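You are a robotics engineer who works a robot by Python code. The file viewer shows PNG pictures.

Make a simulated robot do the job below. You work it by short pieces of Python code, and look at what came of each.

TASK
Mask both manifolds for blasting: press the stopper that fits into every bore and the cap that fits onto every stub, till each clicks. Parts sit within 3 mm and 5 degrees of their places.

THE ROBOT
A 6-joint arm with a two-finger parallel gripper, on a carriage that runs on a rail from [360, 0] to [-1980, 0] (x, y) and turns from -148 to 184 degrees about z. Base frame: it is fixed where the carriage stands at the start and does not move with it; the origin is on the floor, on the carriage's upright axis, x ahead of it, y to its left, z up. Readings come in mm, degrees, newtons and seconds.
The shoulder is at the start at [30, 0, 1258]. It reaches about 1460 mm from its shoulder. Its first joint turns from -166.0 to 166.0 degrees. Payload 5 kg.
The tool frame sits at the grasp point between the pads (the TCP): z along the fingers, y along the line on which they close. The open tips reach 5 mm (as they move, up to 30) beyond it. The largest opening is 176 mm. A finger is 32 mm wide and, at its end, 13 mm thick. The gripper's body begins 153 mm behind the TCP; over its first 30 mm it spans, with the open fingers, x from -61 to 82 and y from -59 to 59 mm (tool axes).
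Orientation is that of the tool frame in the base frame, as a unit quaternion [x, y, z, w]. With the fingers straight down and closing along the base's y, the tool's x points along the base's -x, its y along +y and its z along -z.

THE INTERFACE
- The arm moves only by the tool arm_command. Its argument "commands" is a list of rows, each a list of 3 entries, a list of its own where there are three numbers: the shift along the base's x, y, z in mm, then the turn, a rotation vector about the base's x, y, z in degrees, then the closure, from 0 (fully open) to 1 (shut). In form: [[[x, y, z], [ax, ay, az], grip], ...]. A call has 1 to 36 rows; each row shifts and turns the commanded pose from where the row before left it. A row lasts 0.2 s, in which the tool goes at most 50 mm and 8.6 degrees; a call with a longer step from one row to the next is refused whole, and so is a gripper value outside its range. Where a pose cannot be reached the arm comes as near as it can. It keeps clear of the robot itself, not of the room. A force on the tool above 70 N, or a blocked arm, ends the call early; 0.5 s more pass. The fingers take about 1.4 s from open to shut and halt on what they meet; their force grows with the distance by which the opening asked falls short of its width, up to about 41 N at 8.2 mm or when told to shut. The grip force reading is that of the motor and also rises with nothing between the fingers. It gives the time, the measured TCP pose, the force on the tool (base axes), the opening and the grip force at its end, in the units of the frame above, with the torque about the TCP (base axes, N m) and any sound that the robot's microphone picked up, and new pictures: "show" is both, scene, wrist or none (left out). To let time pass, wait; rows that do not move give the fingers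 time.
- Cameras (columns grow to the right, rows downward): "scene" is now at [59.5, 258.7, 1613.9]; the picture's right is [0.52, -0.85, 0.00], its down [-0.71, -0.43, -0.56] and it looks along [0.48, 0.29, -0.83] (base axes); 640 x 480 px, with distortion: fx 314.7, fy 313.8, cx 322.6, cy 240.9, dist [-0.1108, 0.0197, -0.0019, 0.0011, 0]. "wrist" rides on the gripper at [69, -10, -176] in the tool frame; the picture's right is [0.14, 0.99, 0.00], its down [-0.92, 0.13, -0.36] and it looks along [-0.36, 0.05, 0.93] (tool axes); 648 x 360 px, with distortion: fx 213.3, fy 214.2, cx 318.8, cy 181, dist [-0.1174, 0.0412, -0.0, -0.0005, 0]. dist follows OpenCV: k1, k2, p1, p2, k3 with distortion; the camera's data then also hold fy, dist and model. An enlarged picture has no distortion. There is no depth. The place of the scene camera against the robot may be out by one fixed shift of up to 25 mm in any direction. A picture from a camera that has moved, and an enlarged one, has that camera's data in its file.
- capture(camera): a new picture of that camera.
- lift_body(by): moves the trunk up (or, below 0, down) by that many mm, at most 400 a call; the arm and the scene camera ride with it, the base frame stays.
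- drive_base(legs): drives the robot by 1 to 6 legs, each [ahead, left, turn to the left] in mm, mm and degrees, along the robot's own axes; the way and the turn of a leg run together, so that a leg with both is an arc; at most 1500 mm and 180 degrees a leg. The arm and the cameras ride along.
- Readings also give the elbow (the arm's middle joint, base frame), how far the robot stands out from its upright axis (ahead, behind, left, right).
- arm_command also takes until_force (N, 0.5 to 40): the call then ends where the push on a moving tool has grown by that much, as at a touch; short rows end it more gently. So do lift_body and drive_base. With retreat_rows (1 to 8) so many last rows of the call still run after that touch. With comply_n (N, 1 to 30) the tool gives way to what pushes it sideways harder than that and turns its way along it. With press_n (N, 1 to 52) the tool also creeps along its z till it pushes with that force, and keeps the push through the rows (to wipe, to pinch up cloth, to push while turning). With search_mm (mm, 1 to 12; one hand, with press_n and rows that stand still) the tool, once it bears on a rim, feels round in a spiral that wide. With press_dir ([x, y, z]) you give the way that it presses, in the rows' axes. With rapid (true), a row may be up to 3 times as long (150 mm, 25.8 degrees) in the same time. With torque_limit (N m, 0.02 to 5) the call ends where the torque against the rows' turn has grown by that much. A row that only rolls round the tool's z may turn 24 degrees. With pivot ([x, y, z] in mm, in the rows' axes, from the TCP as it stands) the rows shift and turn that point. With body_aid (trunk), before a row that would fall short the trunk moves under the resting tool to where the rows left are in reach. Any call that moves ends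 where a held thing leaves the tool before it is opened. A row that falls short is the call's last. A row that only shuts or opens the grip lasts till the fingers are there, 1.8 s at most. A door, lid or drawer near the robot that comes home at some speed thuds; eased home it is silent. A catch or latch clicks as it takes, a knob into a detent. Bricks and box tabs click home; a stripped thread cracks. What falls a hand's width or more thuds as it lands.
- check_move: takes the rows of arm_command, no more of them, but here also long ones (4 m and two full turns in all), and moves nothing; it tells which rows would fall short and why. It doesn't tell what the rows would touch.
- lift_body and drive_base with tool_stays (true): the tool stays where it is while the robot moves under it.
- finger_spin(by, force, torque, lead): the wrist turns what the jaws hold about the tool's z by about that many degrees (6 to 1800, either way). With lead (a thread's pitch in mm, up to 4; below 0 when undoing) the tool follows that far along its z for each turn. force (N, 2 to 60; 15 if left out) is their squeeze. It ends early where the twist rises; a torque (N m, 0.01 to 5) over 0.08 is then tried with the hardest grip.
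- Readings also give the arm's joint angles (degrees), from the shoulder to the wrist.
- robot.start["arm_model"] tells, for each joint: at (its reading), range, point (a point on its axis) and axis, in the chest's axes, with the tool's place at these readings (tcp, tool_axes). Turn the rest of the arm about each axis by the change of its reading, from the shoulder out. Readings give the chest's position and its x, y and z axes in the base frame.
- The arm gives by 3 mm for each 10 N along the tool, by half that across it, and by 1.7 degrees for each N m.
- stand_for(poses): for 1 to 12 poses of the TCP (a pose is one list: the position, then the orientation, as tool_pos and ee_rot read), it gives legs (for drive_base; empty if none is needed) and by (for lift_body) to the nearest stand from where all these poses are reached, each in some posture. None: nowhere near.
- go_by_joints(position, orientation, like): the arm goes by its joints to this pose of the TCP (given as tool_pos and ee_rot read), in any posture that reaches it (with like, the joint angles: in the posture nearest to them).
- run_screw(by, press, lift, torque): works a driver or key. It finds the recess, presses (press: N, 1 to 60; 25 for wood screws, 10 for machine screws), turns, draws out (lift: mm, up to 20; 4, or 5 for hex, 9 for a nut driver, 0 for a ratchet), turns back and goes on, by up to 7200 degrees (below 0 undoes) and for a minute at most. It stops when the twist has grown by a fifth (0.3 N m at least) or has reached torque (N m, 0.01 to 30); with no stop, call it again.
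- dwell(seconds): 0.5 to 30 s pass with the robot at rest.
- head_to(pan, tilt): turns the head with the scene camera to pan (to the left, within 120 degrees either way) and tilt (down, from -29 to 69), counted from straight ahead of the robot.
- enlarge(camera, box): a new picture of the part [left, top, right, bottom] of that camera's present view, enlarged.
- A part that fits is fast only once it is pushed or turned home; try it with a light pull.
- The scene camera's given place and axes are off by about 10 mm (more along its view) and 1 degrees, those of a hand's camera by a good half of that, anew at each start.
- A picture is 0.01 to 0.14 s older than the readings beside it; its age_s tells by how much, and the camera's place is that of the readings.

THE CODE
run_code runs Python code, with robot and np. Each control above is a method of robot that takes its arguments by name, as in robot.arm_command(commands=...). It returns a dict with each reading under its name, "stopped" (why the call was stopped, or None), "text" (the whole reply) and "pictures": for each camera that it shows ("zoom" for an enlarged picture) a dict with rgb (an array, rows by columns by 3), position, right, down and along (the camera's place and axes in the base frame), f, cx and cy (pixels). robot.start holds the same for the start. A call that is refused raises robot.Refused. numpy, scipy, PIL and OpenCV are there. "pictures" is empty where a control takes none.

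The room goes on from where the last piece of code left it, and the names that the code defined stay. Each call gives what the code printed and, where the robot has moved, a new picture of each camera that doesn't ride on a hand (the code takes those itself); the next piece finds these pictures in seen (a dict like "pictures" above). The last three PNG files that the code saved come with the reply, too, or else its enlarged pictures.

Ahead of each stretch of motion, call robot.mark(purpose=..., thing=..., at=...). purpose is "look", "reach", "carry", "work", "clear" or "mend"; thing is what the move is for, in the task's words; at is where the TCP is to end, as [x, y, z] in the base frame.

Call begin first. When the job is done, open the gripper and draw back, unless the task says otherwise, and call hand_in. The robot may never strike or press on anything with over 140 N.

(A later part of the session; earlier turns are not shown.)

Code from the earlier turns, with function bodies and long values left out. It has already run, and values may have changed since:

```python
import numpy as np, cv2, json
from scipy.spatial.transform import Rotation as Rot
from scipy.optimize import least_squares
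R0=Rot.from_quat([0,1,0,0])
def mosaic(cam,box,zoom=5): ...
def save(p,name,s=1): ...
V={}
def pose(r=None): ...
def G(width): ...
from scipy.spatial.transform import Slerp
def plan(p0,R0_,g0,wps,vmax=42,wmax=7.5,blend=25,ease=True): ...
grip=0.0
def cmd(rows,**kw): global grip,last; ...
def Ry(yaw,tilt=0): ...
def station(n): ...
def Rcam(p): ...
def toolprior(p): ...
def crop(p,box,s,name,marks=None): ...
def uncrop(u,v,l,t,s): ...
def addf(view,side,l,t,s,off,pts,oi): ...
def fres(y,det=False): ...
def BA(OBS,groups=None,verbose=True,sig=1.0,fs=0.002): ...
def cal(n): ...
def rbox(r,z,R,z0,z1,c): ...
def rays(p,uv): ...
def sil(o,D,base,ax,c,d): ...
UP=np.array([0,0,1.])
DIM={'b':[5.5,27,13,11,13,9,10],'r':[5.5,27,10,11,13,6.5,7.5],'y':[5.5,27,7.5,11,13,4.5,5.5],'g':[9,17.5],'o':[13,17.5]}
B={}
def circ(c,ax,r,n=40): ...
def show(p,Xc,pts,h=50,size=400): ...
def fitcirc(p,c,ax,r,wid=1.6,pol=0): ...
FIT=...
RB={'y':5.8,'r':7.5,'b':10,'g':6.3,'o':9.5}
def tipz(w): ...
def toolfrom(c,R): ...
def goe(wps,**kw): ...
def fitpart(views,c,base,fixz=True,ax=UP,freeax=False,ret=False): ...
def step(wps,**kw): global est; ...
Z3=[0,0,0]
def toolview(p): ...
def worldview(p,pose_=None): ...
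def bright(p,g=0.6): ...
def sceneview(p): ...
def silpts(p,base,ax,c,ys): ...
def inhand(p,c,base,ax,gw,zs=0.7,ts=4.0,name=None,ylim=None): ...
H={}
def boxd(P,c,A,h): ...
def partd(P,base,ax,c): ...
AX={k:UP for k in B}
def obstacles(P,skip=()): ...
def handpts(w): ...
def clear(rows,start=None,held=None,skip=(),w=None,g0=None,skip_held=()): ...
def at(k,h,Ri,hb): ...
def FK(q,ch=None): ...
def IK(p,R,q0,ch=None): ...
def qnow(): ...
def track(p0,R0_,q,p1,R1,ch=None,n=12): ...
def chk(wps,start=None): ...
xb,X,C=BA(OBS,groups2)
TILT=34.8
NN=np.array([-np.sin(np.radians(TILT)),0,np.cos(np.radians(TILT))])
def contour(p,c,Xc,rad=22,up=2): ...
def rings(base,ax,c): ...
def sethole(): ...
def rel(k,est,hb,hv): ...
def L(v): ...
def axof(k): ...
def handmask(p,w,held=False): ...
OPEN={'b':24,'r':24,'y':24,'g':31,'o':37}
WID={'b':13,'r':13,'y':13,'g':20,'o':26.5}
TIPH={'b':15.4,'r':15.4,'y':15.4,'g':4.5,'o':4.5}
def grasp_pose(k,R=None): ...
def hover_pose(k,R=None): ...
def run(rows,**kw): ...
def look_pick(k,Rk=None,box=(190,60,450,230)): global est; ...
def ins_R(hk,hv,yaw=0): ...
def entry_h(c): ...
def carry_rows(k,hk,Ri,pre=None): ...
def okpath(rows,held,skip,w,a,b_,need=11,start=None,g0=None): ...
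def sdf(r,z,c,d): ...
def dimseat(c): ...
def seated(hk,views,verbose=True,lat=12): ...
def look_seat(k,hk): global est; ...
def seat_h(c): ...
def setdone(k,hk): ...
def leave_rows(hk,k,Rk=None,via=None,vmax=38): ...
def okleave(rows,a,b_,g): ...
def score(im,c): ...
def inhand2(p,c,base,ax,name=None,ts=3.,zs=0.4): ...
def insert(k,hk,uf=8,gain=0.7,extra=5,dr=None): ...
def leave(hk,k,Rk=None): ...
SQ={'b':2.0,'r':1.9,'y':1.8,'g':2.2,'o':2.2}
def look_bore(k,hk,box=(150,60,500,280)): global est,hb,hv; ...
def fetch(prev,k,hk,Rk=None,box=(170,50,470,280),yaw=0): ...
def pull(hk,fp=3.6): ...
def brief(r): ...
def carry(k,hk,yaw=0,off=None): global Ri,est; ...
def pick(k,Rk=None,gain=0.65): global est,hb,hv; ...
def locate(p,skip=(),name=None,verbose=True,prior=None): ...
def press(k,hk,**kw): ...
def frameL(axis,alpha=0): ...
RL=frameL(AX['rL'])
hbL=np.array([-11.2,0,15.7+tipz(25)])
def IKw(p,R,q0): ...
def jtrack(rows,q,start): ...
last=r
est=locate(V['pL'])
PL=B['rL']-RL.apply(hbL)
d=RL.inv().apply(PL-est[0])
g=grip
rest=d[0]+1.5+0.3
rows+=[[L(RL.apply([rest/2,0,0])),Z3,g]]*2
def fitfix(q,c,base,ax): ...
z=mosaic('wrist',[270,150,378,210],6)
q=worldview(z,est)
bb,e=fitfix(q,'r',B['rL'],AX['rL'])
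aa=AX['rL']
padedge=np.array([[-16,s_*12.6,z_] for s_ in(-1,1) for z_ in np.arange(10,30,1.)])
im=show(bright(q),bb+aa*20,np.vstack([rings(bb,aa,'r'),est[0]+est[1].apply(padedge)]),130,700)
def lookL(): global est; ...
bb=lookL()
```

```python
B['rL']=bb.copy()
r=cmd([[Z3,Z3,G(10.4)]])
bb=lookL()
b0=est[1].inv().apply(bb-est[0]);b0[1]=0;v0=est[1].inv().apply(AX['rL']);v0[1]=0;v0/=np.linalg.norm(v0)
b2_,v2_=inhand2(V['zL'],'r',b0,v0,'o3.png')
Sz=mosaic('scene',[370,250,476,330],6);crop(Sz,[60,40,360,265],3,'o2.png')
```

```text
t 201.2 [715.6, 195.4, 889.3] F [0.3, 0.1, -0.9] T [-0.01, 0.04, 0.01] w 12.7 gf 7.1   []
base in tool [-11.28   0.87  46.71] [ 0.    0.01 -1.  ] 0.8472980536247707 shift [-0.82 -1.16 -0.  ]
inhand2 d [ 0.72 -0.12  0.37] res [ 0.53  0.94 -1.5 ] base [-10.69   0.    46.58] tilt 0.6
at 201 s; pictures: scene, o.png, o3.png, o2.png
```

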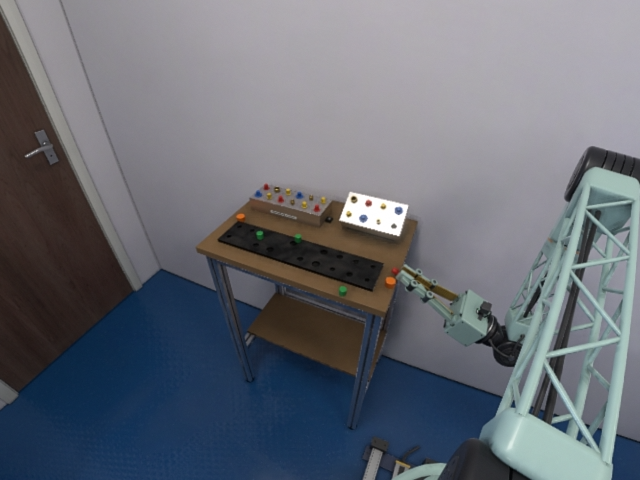

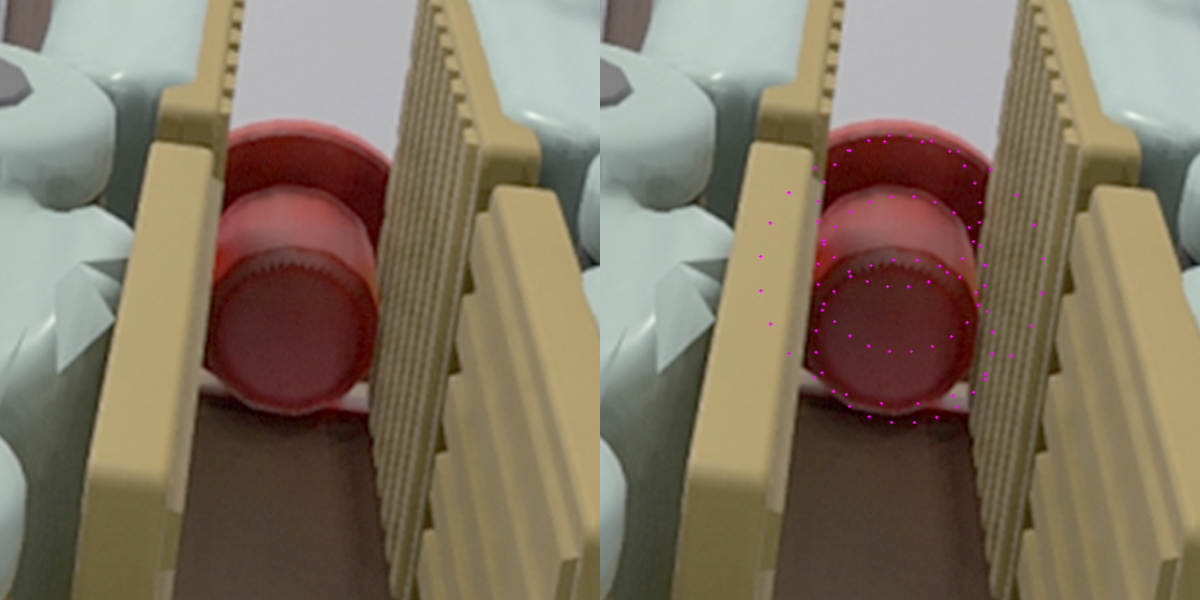

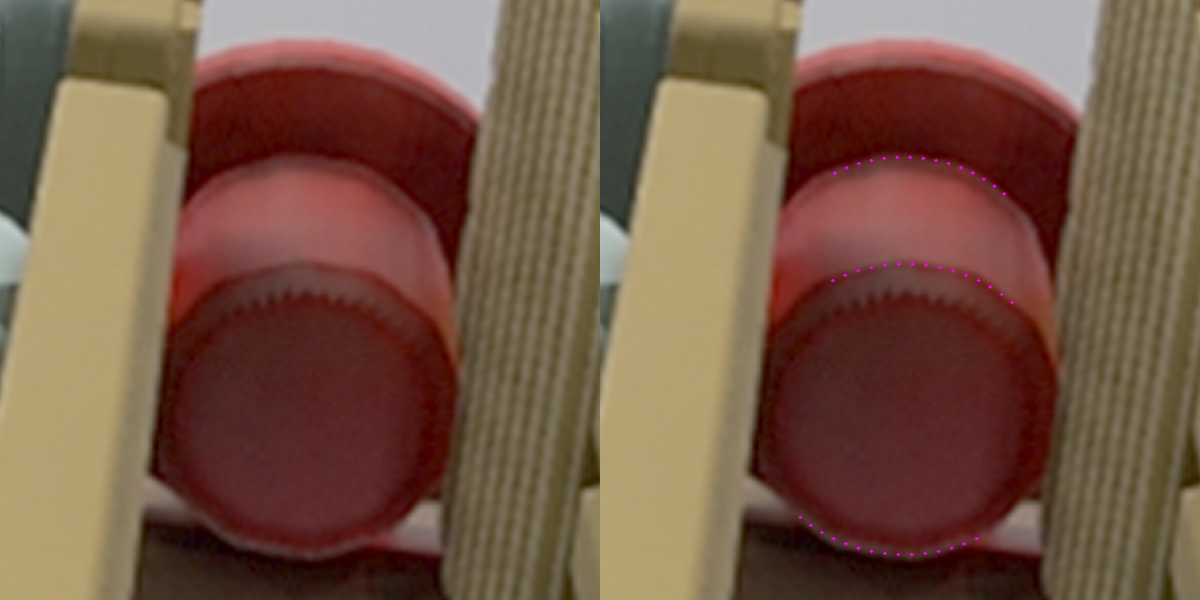

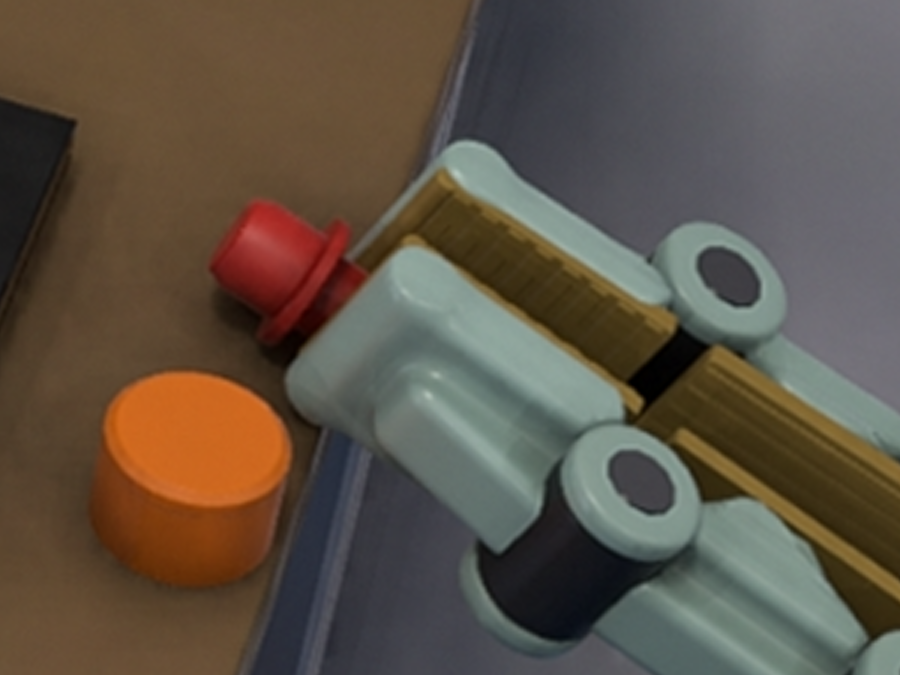

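```python
hb=np.array([-10.6,0,46.4]);hv=np.array([0.007,0,-1.]);hv/=np.linalg.norm(hv)
Ri=ins_R('Nf4',hv,0);g=grip
Rm=Ry(-22,9);s1_=Slerp([0,1],Rot.concatenate([est[1],Rm]))
wps=[(est[0]+[0,0,26],est[1],g),([745,212,965],s1_(0.45),g),([785,255,1003],Rm,g),(at('Nf4',26,Ri,hb),Ry(0,TILT-3),g),(at('Nf4',5,Ri,hb),Ri,g)]
rows=plan(*est,g,wps,vmax=36,wmax=7.5,blend=14)
print(len(rows),clear(rows,held=(hb,hv,'r'),skip=('rL',),w=13));print(robot.check_move(commands=rows)['text'])
Q2=jtrack(rows,qnow(),est);print(Q2[-9:].round(),Q2.max(0))
```

```text
25 [(('held', 'table'), (5.1, 0)), (('hand', 'table'), (5.2, 0)), (('held', 'M2'), (7.4, 24)), (('hand', 'o2'), (14.9, 0)), (('held', 'o2'), (22.4, 0)), (('hand', 'stubNf3'), (24.6, 24))]
every row is in reach
[[  30.   25.  119.   21.   32.   25.]
 [  27.   24.  120.    9.   30.   36.]
 [  23.   24.  120.   -6.   28.   49.]
 [  21.   23.  122.  -16.   23.   56.]
 [  19.   23.  125.  -32.   17.   68.]
 [  18.   23.  128.  -59.   14.   90.]
 [  17.   23.  131.  -94.   14.  121.]
 [  16.   25.  133. -114.   17.  140.]
 [  16.   26.  133. -122.   19.  148.]] [ 59.6   73.97 133.31  74.52 107.51 147.64]
at 201 s; pictures: scene
```

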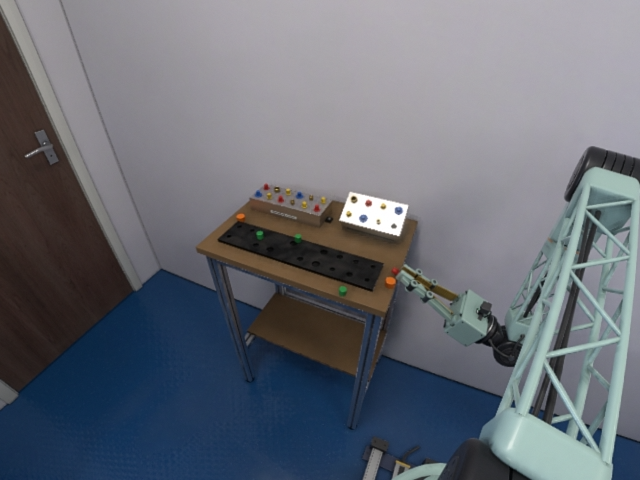

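```python
robot.mark(purpose='carry',thing='red stopper',at=L(at('Nf4',5,Ri,hb)))
r=run(rows);print(r['joint angles'])
fit_=look_bore('rL','Nf4',box=(230,60,560,280))
_=inhand2(mosaic('wrist',[270,150,378,210],6),'r',hb,hv,'o3.png')
```

```text
t 207.2 [818.0, 278.7, 979.4] F [-0.7, -0.6, -0.6] T [0.03, 0.03, 0.02] w 12.7 gf 7.4   []
[15.7, 25.8, 0.0, 132.9, -119.8, 18.9, 145.9]
locate [-0.61 -0.9  -0.63  0.03  0.06  0.08] {'b1': 0.7, 'b2': 0.9, 'b4': 3.2, 'y3': 2.5, 'y4': 1.8, 'y5': 2.4}
inhand d [ 0.31 -0.07 -0.03  0.66  0.08] n 41 med 0.11 base [-10.06  -0.1   46.37] tilt -0.3
rel [1.3  1.1  5.18] [-0.12  0.4 ]  refit [0.76 1.   5.21] [0.54 0.48]
inhand2 d [-0.5   0.08  4.64] res [-0.54 -0.34  0.88] base [-12.71   0.    46.4 ] tilt 5.0
at 207 s; pictures: scene, held.png, o3.png
```

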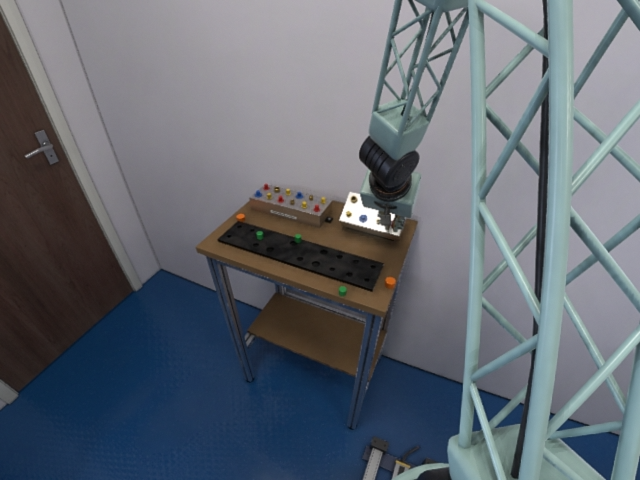

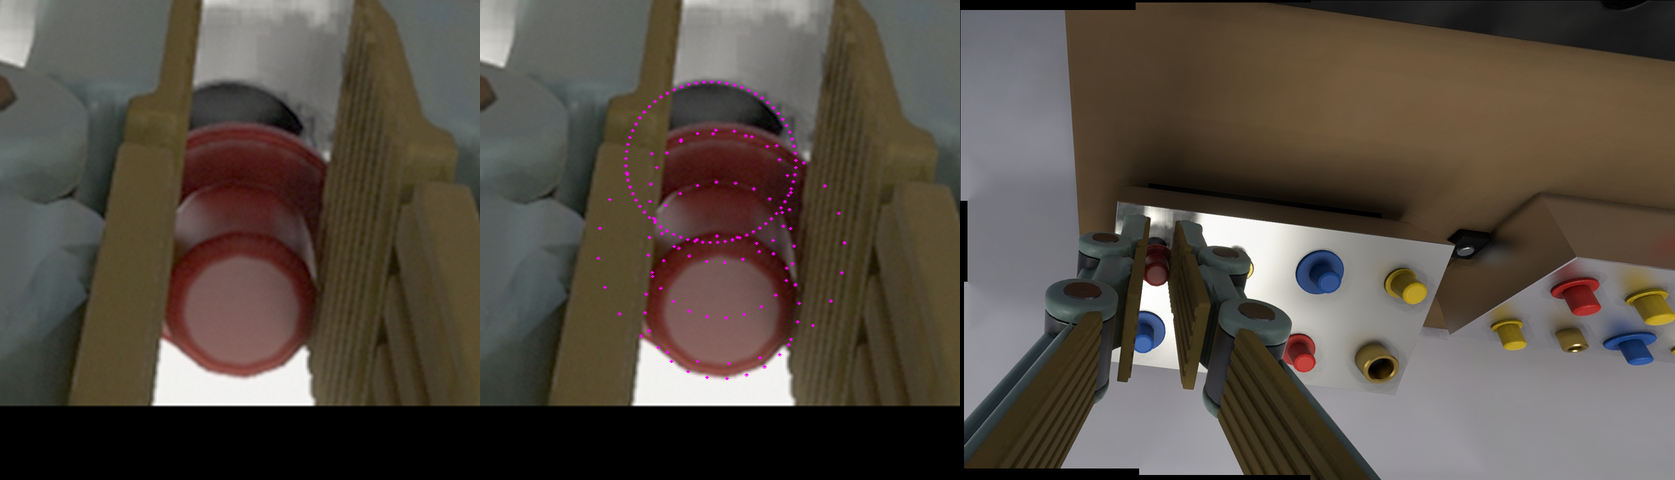

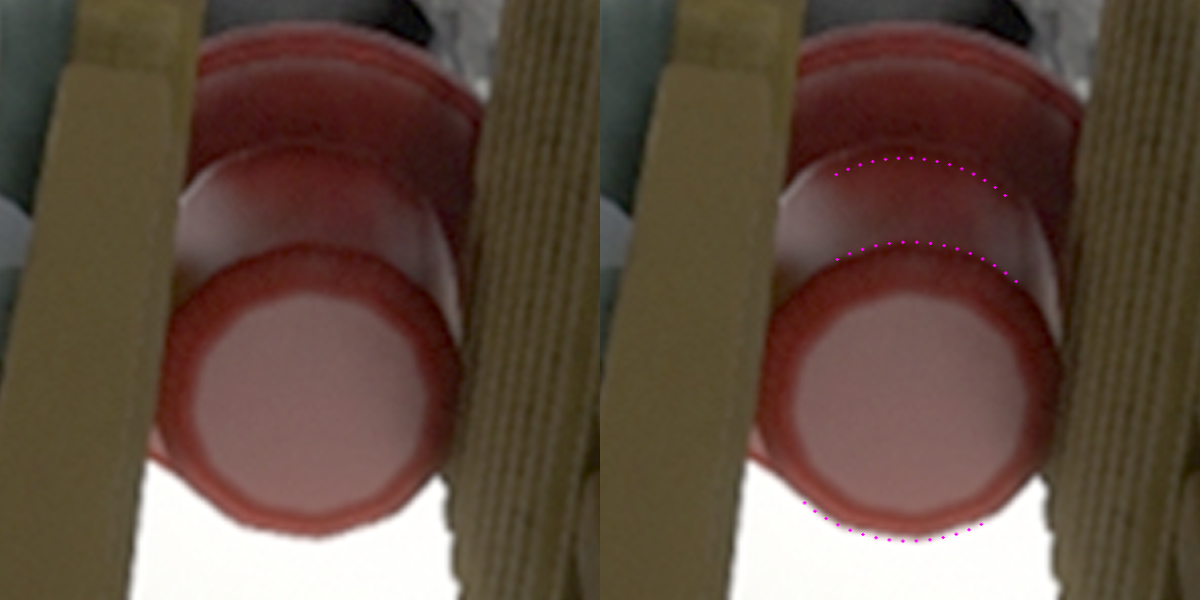

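```python
hb=np.array([-10.4,0,46.4])
ok=press('rL','Nf4',uf=8,gain=0.7,extra=8);assert ok
setdone('rL','Nf4')
for M in 'MN':
    ks=[k for k in FIT if k[0]==M and FIT[k] in 'bry'];A=lambda k:[1,int(k[2]),k[1]=='b']
    W_=np.linalg.lstsq(np.array([A(k) for k in ks],float),np.array([X[k] for k in ks]),rcond=None)[0]
    for k in FIT:
        if k[0]==M and FIT[k] in 'go':
            Hn=np.array(A(k),float)@W_;print(k,Hn,'old',H[k],'top height',(X[k]-Hn)@axof(k));H[k]=Hn
ims=[]
for k,v in [('Mf4',V['hwb4']),('Mb2',V['hwb4']),('Mb5',V['hwr4']),('Nf3',V['hwy6']),('Nb1',V['hwy6']),('Nb1',V['hwy4'])]:
    r_=7 if FIT[k]=='g' else 10.3;ax=axof(k)
    ims.append(show(bright(v,0.8),H[k]+ax*7,np.vstack([circ(H[k]+ax*12.4,ax,r_,36),circ(H[k],ax,r_,36)]),65,400))
save(np.vstack([np.hstack(ims[:3]),np.hstack(ims[3:])]),'o.png')
```

```text
t 209.7 [826.3, 277.1, 963.1] F [-1.5, 1.3, -0.4] T [0.03, -0.05, 0.01] w 12.7 gf 7.4 stopped in row 10: the force on the tool changed by as much  HEARD snap []
   at [ -0.    -0.05 -12.35] [-0.3  -0.14] axial F 0.5 of 12 rows
t 210.2 [826.3, 277.1, 963.2] F [3.6, 1.6, -5.6] T [0.0, 0.09, 0.05] w 12.7 gf 7.5   []
   pull 1.2 mm -6.7 N None
locate [-0.21 -1.14 -0.16 -0.04  0.    0.02] {'b1': 0.7, 'b2': 0.4, 'y5': 2.2}
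seat [  0.37   0.09 -12.63] [-0.06 -0.18]
Mf4 [853.51 621.97 928.64] old [852.74 621.66 928.83] top height 12.792910308543924
Mb2 [905.56 711.94 928.65] old [903.98 710.88 929.46] top height 13.416935690405694
Mb5 [905.38 576.97 928.65] old [904.8  576.67 928.85] top height 12.800008832409162
Nf3 [854.26 325.21 941.03] old [854.4  325.11 940.76] top height 12.301040623196624
Nb1 [897.1  421.23 970.75] old [897.79 421.09 969.7 ] top height 11.34665692846201
at 210 s; pictures: scene, seat.png, o.png
```

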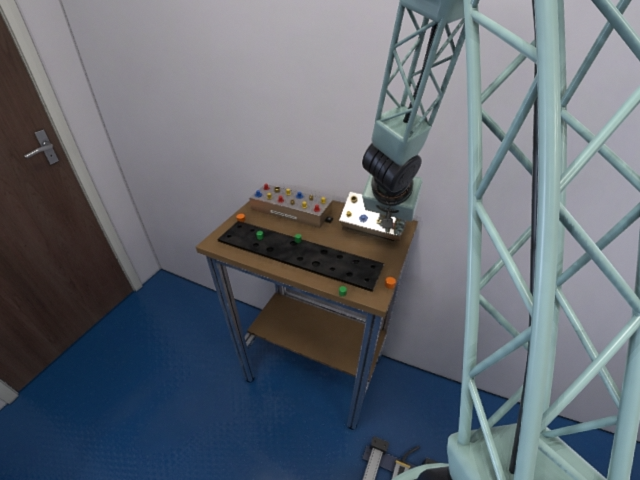

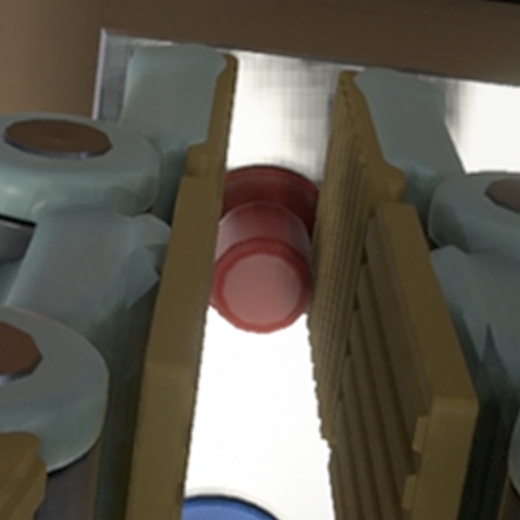

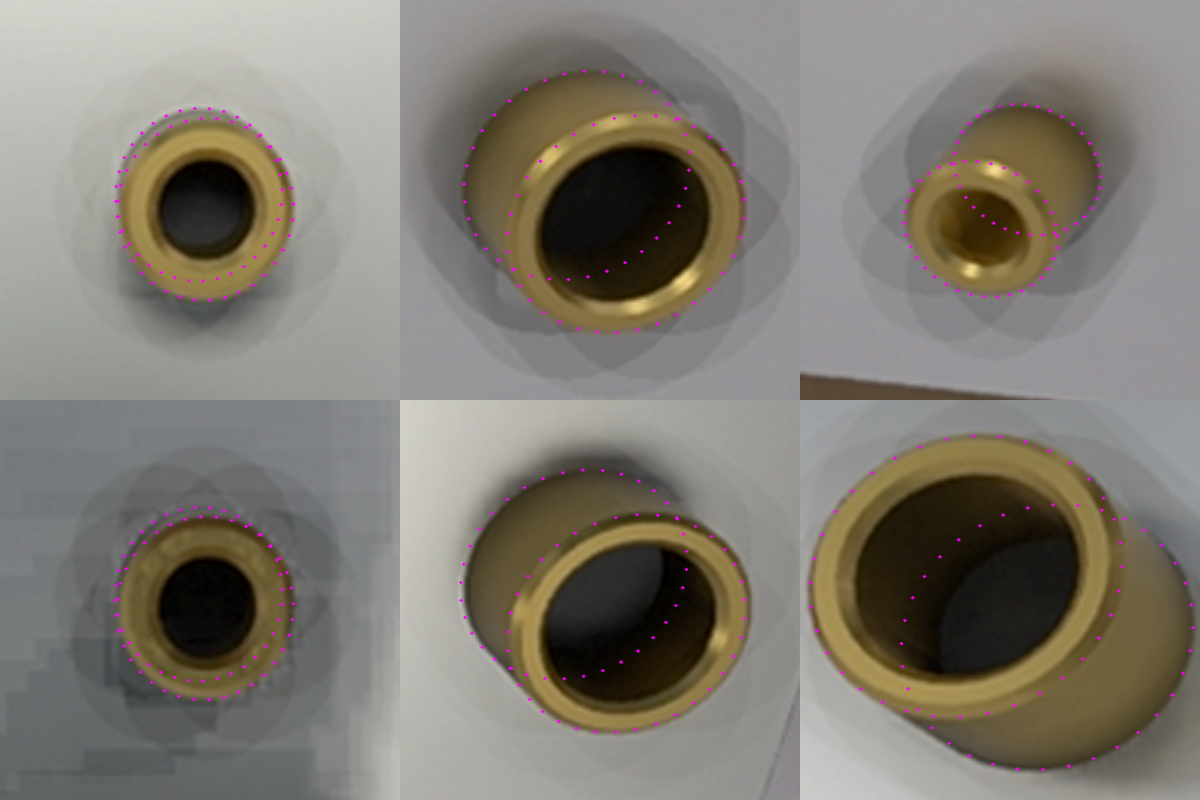

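```python
OPEN.update(o=35,g=29.5);SQ.update(o=2.7,g=2.7);WID.update(o=26.6,g=20)
GOFF={'o1':np.array([4.,0,0])}
def grasp_pose(k,R=None):
    R=R or R0;c=k[0];return B[k]+GOFF.get(k,0)+UP*(TIPH[c]+tipz(OPEN[c]+1)),R
def hover_pose(k,R=None):
    R=R or R0;c=k[0];return B[k]+GOFF.get(k,0)+UP*(DIM[c][1]+9+tipz(OPEN[c]+1)),R
leave('Nf4','o2')
bb,e=look_pick('o2',box=(230,70,540,290))
print(clear([[L(grasp_pose('o2')[0]-hover_pose('o2')[0]),Z3,grip]],start=hover_pose('o2')))
```

```text
8 [(('hand', 'rL'), (5.3, 0)), (('hand', 'o2'), (10.5, 7)), (('hand', 'M2'), (11.1, 0)), (('hand', 'stubNf3'), (16.4, 0))]
t 211.7 [826.3, 277.1, 963.2] F [0.1, -0.6, -0.1] T [-0.02, -0.01, 0.01] w 22.5 gf 0.1   []
t 214.4 [672.7, 235.6, 937.6] F [-0.3, 0.2, -0.4] T [0.01, 0.03, -0.01] w 34.4 gf 0.1   []
locate [-0.67 -0.51 -0.57 -0.05  0.12 -0.03] {'hF1': 1.0, 'hF2': 1.5, 'hF3': 1.1, 'hF4': 1.8, 'hF5': 1.4, 'hB3': 1.6, 'hB4': 1.4, 'g3': 0.8}
part o2 moved [ 0.07 -0.17  0.  ] fit 0.12 hand off [-0.02  0.58  0.64] [-0.07 -0.08 -0.25]
[(('hand', 'table'), (4.5, 0)), (('hand', 'mat'), (4.6, 0)), (('hand', 'o2'), (4.9, 0)), (('hand', 'g3'), (81.4, 0)), (('hand', 'M2'), (143.8, 0)), (('hand', 'rL'), (150.1, 0))]
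at 214 s; pictures: scene, pick.png
```

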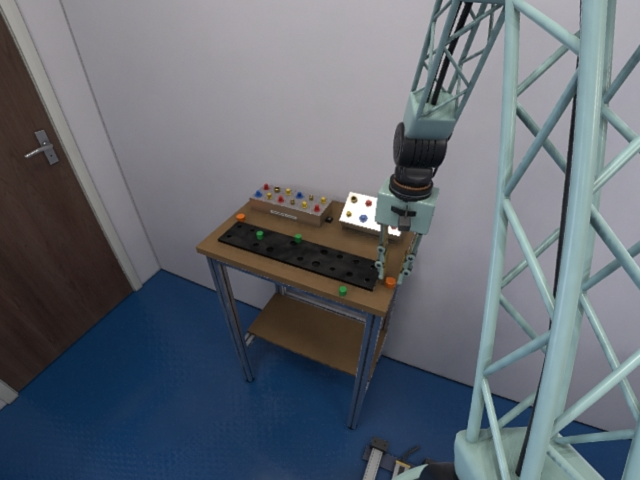

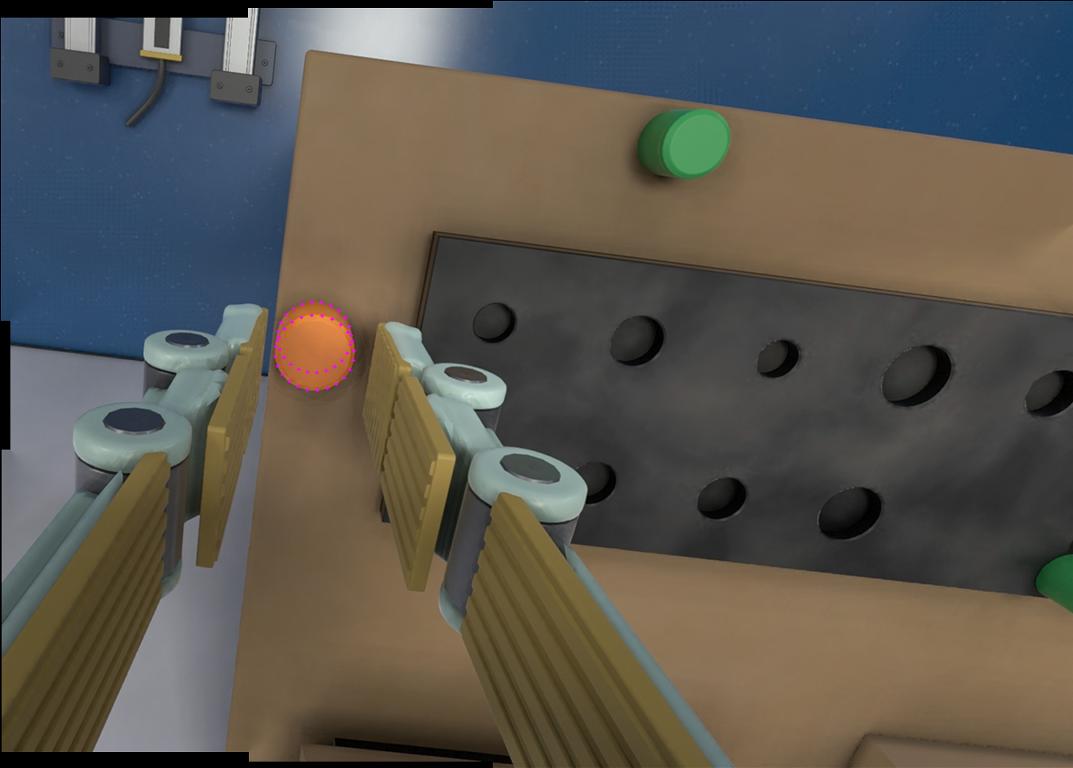

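```python
TIPH.update(o=5.5,g=5.5);B['o2']=bb;GBOX=[230,70,540,290]
r=pick('o2')
RB.update(o=9.8,g=6.4)
fit_=carry('o2','Nb1')
```

```text
t 215.9 [670.8, 234.9, 916.3] F [-0.9, -0.4, 0.3] T [0.01, 0.0, 0.0] w 26.7 gf 10.9   []
locate [ 0.01 -0.83 -0.31 -0.02  0.17 -0.1 ] {'hF1': 1.1, 'hF2': 1.4, 'hF3': 1.0, 'hF4': 1.2, 'hB2': 1.7, 'hB3': 1.7, 'hB4': 1.5, 'g3': 0.7}
hand off [-0.7  -0.05  1.43] [-0.05  0.16 -0.24]
expected [-0.8   0.09 37.09]
inhand d [-0.27  0.11  0.03  0.24 -0.48] n 93 med 0.26 base [-0.99  0.28 37.12] tilt -0.1
11 [(('held', 'table'), (5.0, 0)), (('held', 'stubNb1'), (5.8, 10)), (('hand', 'mat'), (11.2, 0)), (('hand', 'table'), (12.4, 0))]
t 218.6 [866.3, 422.9, 1015.7] F [0.0, -1.4, 1.3] T [0.04, 0.01, 0.04] w 26.7 gf 11.2   []
locate [-0.6  -0.66 -0.23 -0.12  0.05 -0.  ] {'b1': 0.5, 'b2': 0.7, 'b4': 2.7, 'r2': 2.1, 'y1': 2.1, 'y3': 2.1, 'y4': 1.8, 'y5': 0.5}
inhand d [-4.64  0.9   0.1  -0.16 -0.02] n 57 med 0.58 base [-5.5   0.9  37.19] tilt 0.3
rel [ 0.51  0.99 18.22] [-0.07  0.25]  refit [ 5.21  1.91 18.11] [-0.23  0.24]
at 219 s; pictures: scene, grip.png, held.png
```

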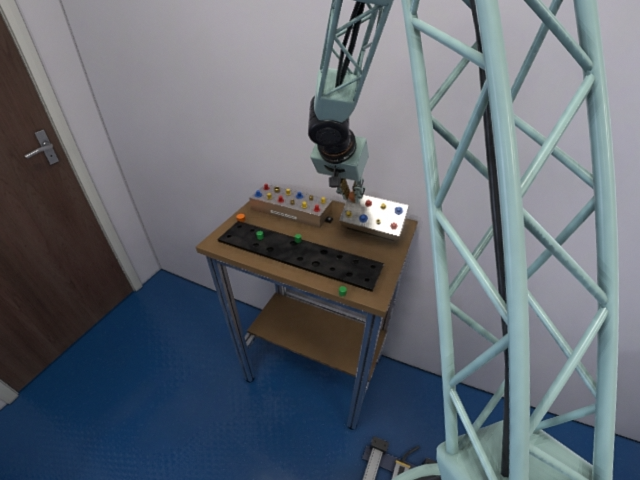

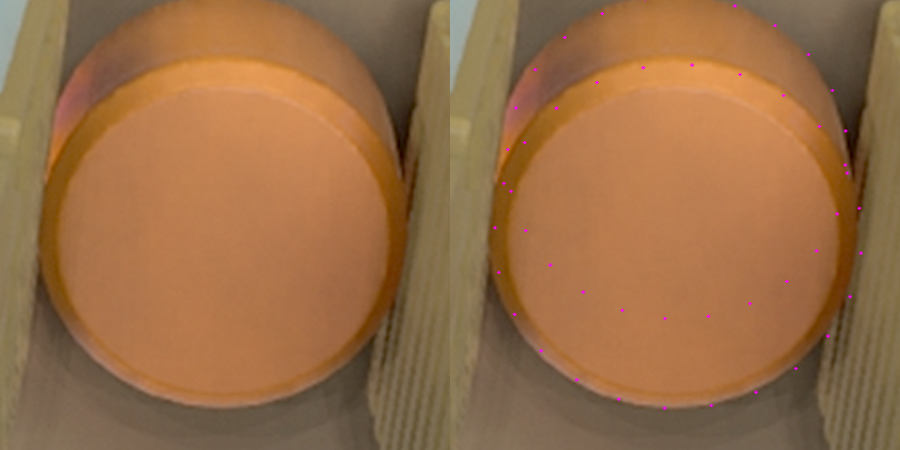

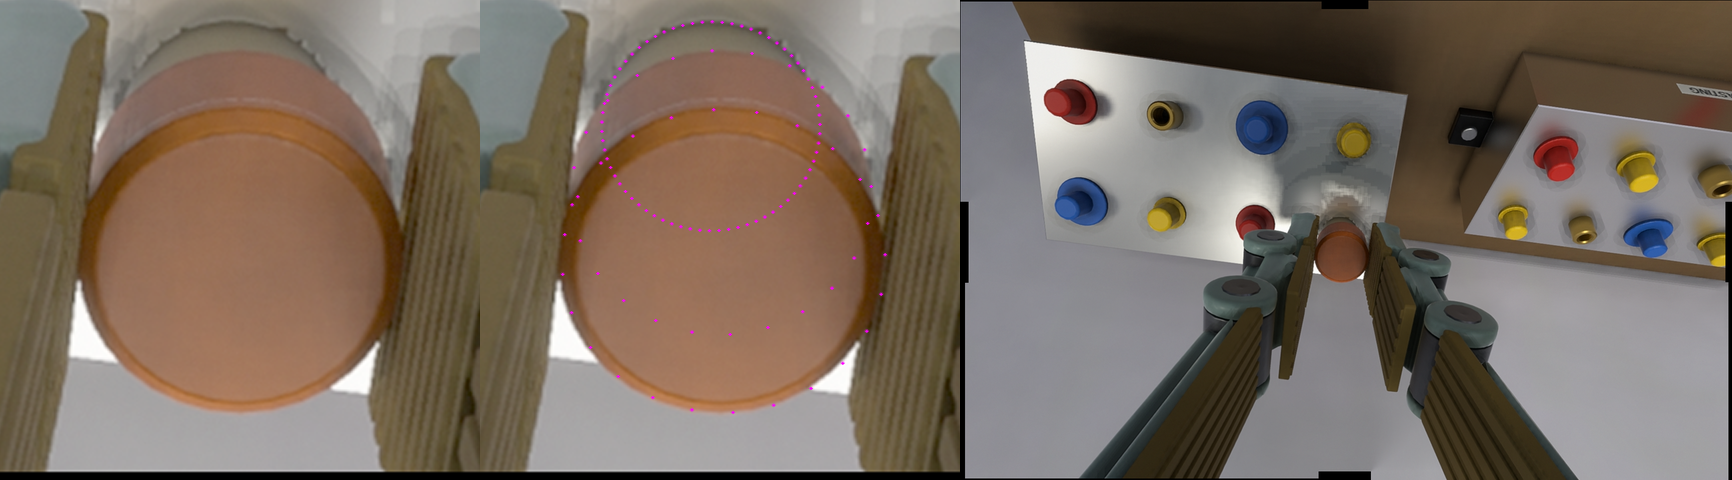

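```python
ok=press('o2','Nb1',uf=8,gain=0.7,extra=6);print(ok)
```

```text
t 220.8 [873.6, 421.4, 1002.6] F [-1.2, 1.4, -0.1] T [-0.02, -0.02, -0.02] w 26.7 gf 10.9 stopped in row 9: the force on the tool changed by as much a  []
   at [-0.08  0.33  2.49] [-0.52 -0.25] axial F 0.6 of 11 rows
NO CLEAN SNAP
locate [-0.31 -0.14 -0.2  -0.04  0.01 -0.01] {'b1': 0.4, 'b2': 0.6, 'y3': 2.4, 'y4': 1.8, 'y5': 0.5}
seat [-0.   -0.29  1.72] [-0.47 -0.22]
False
at 221 s; pictures: scene, seat.png
```

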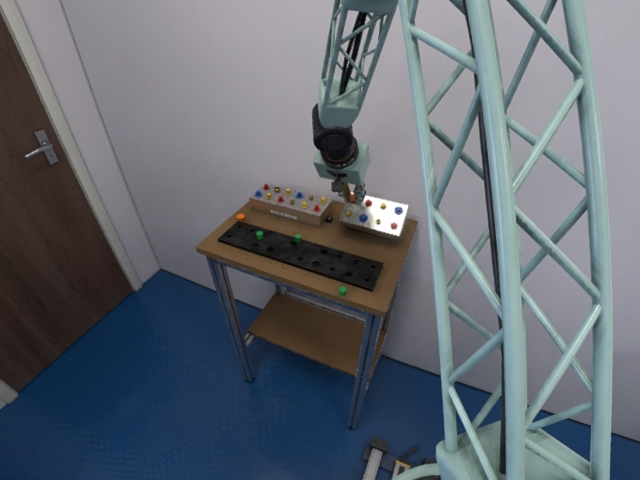

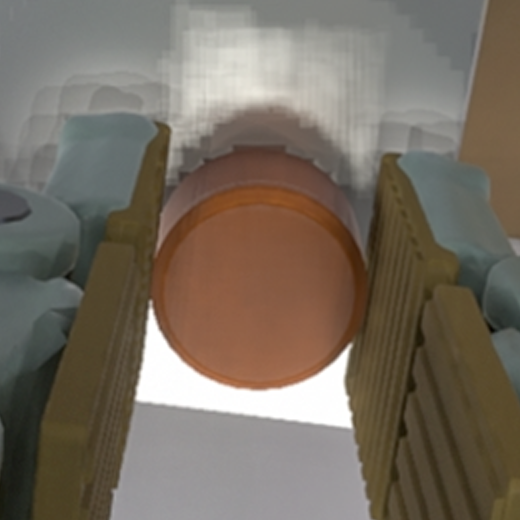

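```python
r=cmd([[L(-NN*1.5),Z3,grip]]*6,until_force=15);print(rel('Nb1',pose(),hb,hv))
if r.get('heard')=='snap':
    f,r=pull('Nb1')
look_seat('o2','Nb1')
```

```text
t 222.4 [877.2, 421.3, 998.4] F [-5.7, 2.7, 8.6] T [0.1, -0.07, 0.01] w 26.7 gf 10.7  HEARD snap []
(array([ 0.62,  0.33, -3.01]), array([-0.74, -0.39]))
t 222.9 [877.3, 421.3, 998.4] F [-4.7, 3.7, 4.0] T [0.12, 0.01, 0.05] w 26.7 gf 11.5   []
   pull 1.8 mm 6.0 N None
locate [-0.49  0.33 -0.08  0.02  0.03  0.14] {'b1': 0.4, 'b4': 1.9, 'y3': 3.3, 'y4': 2.0, 'y5': 0.4}
seat [ 0.5   0.41 -3.73] [-0.54 -0.44]
at 223 s; pictures: scene, seat.png
```

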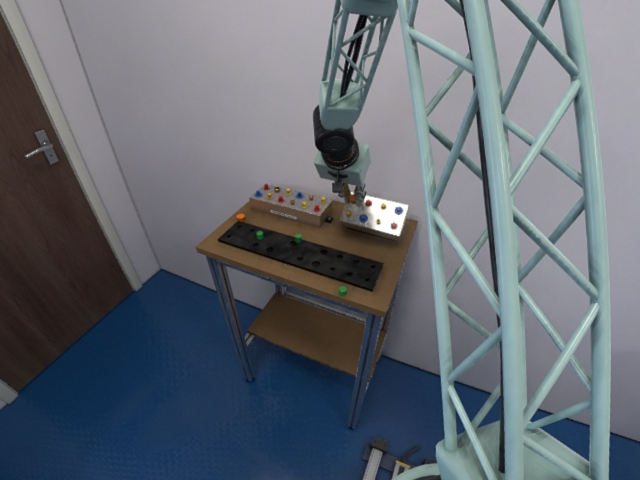

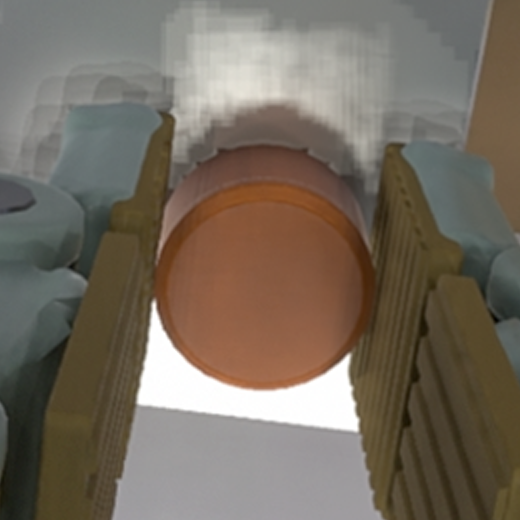

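```python
def pull(hk,fp=3.6):
    ax=axof(hk);f0=float(np.array(last['wrist_force'])@ax);d=float(np.clip((f0+fp)*0.3,0.7,4.2));g=grip
    r=cmd([[L(ax*d),Z3,g],[Z3,Z3,g]])
    f=float(np.array(r['wrist_force'])@ax);print('   pull',round(d,1),'mm',round(f,1),'N',r.get('heard'));return f,r
f,r=pull('Nb1',3.2)
if f>-1.4 and not r.get('heard'): f,r=pull('Nb1',2.5)
look_seat('o2','Nb1')
```

```text
t 223.4 [877.3, 421.3, 998.5] F [1.4, 5.6, -0.4] T [0.13, -0.11, 0.06] w 26.7 gf 11.3   []
   pull 2.8 mm -1.1 N None
t 223.9 [877.3, 421.3, 998.5] F [1.4, 5.1, -2.1] T [0.04, -0.05, 0.07] w 26.7 gf 11.1   []
   pull 0.7 mm -2.5 N None
locate [-0.48  0.28 -0.18  0.    0.03  0.16] {'b1': 0.4, 'b4': 2.0, 'y3': 3.1, 'y4': 2.1, 'y5': 0.4}
seat [ 0.53  0.35 -3.77] [-0.52 -0.38]
at 224 s; pictures: scene, seat.png
```

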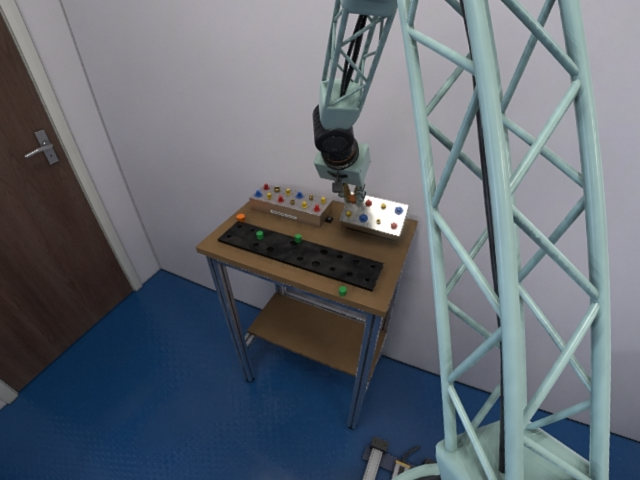

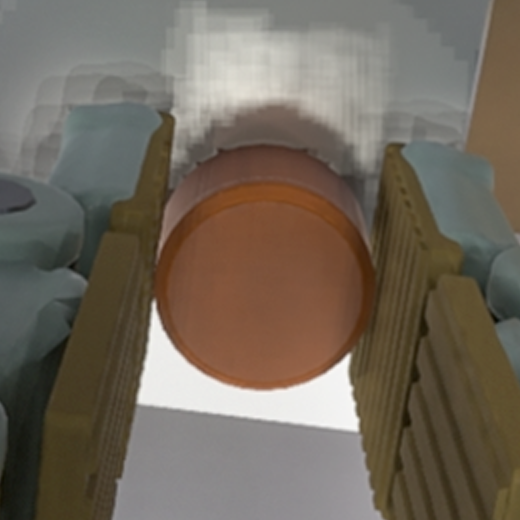

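```python
setdone('o2','Nb1');SQ.update(o=3.2,g=3.2);GBOX=[170,90,500,290]
fit_=fetch('Nb1','g3','Nf3',box=(170,90,500,290))
seated('Nb1',[V['hwg3']],lat=50)
```

```text
11 [(('hand', 'o2'), (3.1, 0)), (('hand', 'M2'), (10.4, 0)), (('hand', 'r3'), (10.8, 0)), (('hand', 'g3'), (10.8, 10))]
t 224.9 [877.3, 421.3, 998.5] F [0.2, 0.2, 0.6] T [-0.01, 0.02, 0.03] w 32.4 gf 0.0   []
t 227.7 [592.8, 338.8, 936.4] F [0.1, -0.1, -0.5] T [-0.02, 0.03, 0.0] w 30.3 gf 0.1   []
locate [-0.8  -0.18 -1.    0.02  0.03 -0.03] {'hF2': 1.8, 'hF5': 2.0, 'hB2': 1.6}
part g3 moved [-0.26 -0.01 -0.  ] fit 0.03 hand off [-0.55 -0.5  -0.31] [-0.32  0.11 -0.36]
t 229.2 [591.0, 338.9, 915.0] F [-1.1, -0.2, 0.2] T [0.03, -0.01, 0.02] w 20.1 gf 10.7   []
locate [-0.82 -0.38 -0.48  0.01 -0.01 -0.04] {'hF2': 0.8, 'hF5': 1.9, 'hB2': 2.3}
hand off [-0.76 -0.09  1.21] [0.12 0.31 0.06]
expected [-0.96  0.01 36.63]
inhand d [ 0.01 -0.19  0.02  0.11  0.39] n 82 med 0.04 base [-0.91 -0.33 36.64] tilt 0.2
10 [(('held', 'table'), (4.1, 0)), (('held', 'stubNf3'), (5.7, 9)), (('hand', 'table'), (11.5, 0)), (('hand', 'stubNf3'), (12.6, 9))]
t 231.7 [824.1, 326.6, 984.7] F [-0.1, -0.4, -0.4] T [0.01, -0.04, -0.01] w 20.1 gf 11.5   []
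locate [-0.17 -0.51 -1.07 -0.03  0.01  0.01] {'y4': 1.5, 'y5': 2.1}
inhand d [ 0.2  -0.09  0.05 -1.93  0.03] n 103 med 0.38 base [-1.43 -0.1  36.67] tilt 2.2
rel [-0.05  0.81 16.13] [ 0.1  -0.13]  refit [ 0.43  0.72 16.09] [-1.83 -0.11]
Nb1 up,u,y [ 0.68  0.   -0.  ] med 0.18
at 232 s; pictures: scene, pick.png, grip.png, held.png
```

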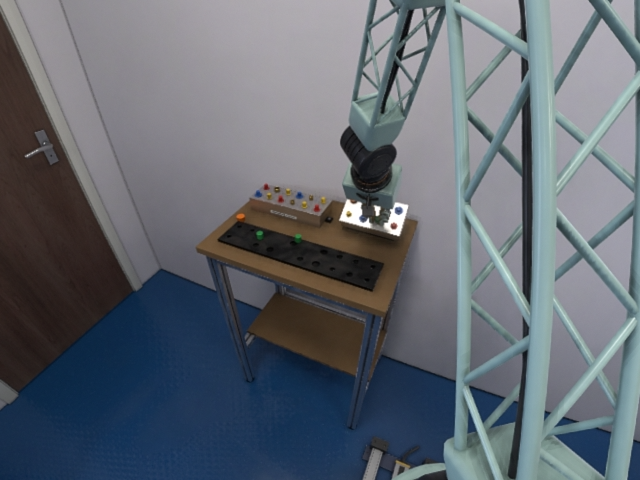

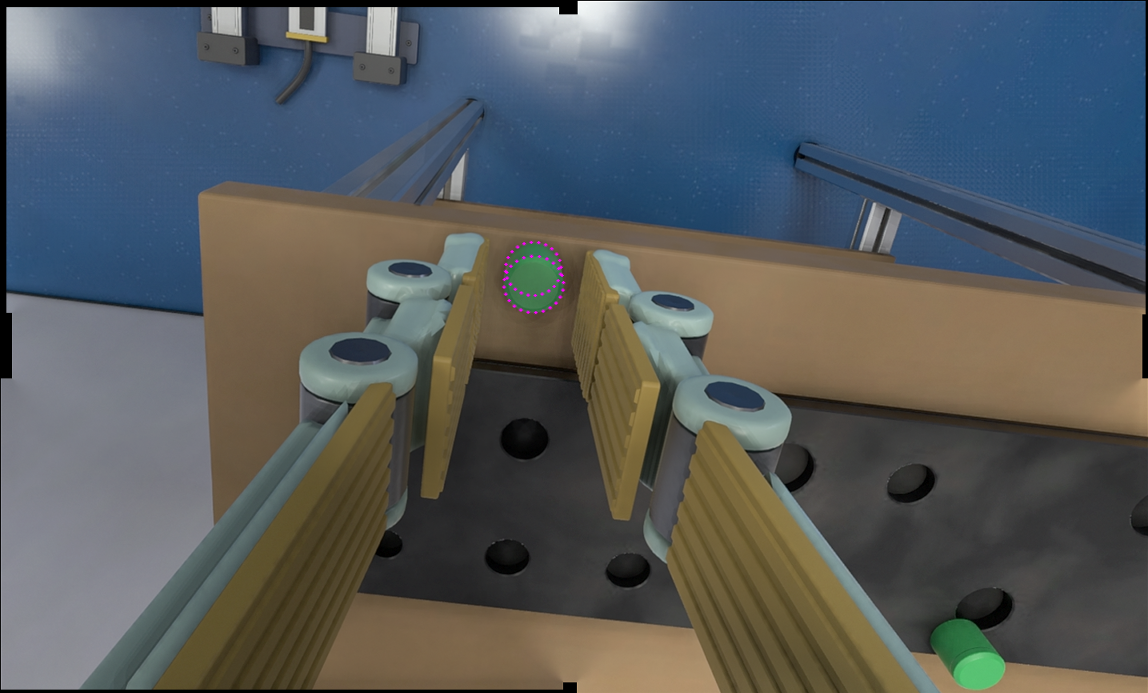

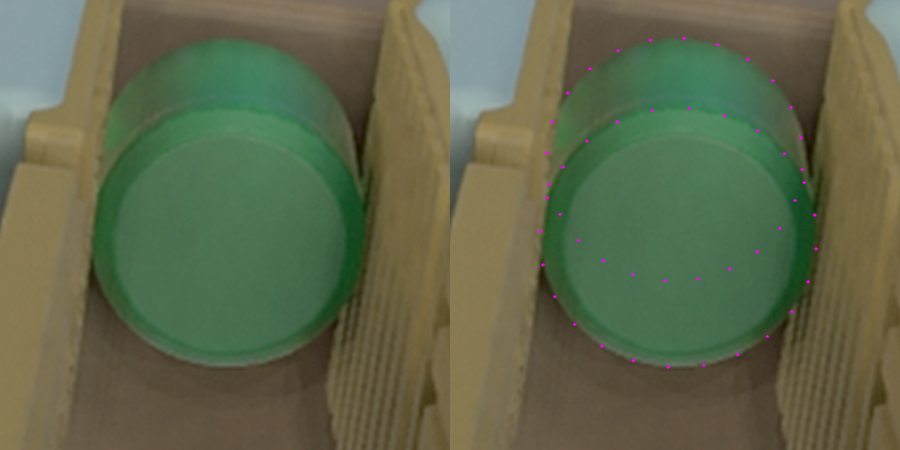

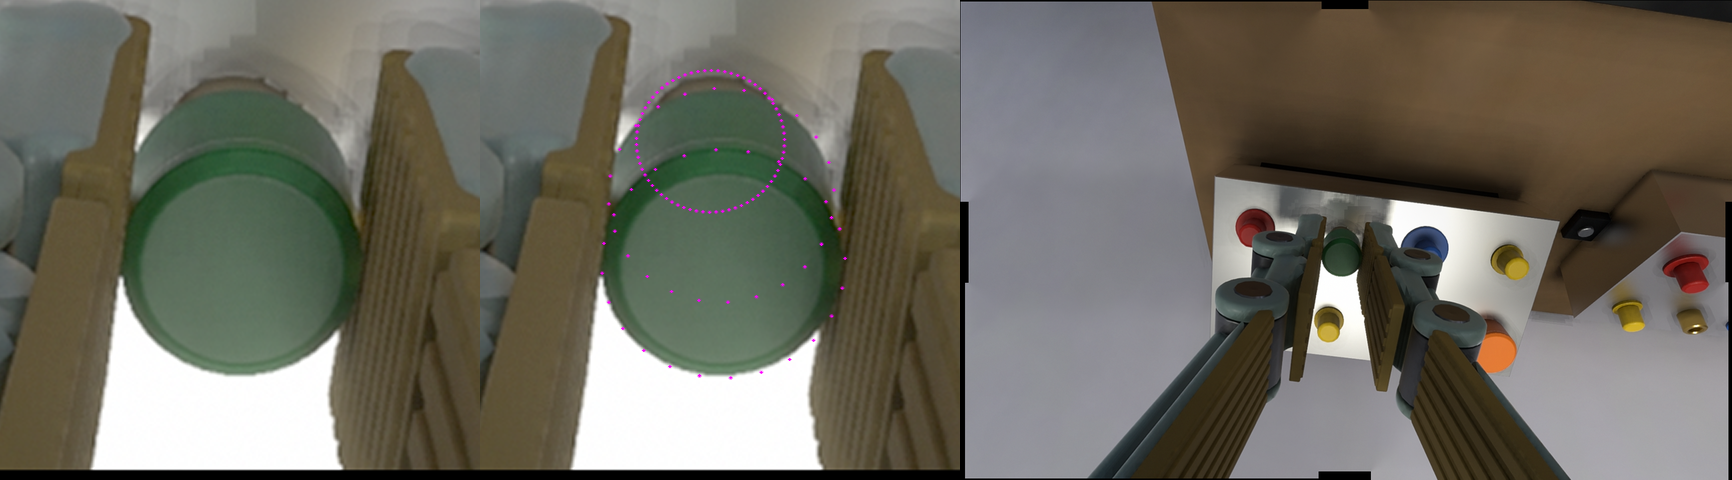

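```python
def presscap(k,hk,uf=10):
    r=insert(k,hk,uf=uf,gain=0.7,extra=7)
    if not r.get('heard') and rel(hk,pose(),hb,hv)[0][2]<4.5:
        r=cmd([[L(-axof(hk)*1.5),Z3,grip]]*5,until_force=uf+3)
    if r.get('heard')!='snap': print('NO CLEAN SNAP');look_seat(k,hk);return False
    f,r=pull(hk)
    if f>-1.4 and not r.get('heard'): f,r=pull(hk,3)
    look_seat(k,hk)
    return (not r.get('heard')) and f<-1.0
hb=hb+[0.25,0,0]
ok=presscap('g3','Nf3');print(ok)
```

```text
t 234.6 [833.1, 325.5, 970.6] F [0.6, 2.6, -2.0] T [0.05, 0.03, 0.0] w 20.1 gf 10.7 stopped in row 12: the force on the tool changed by as much  HEARD snap []
   at [-0.03  0.43 -0.27] [ 0.05 -0.22] axial F -2.0 of 12 rows
t 235.0 [833.1, 325.5, 970.6] F [1.4, 4.1, -1.7] T [0.04, 0.02, 0.04] w 20.1 gf 11.2   []
   pull 0.7 mm -2.2 N None
locate [ 0.22 -0.38 -0.48 -0.08  0.02 -0.01] {'y4': 1.9, 'y5': 2.0}
seat [ 0.05  0.45 -1.12] [-0.03 -0.14]
True
at 235 s; pictures: scene, seat.png
```

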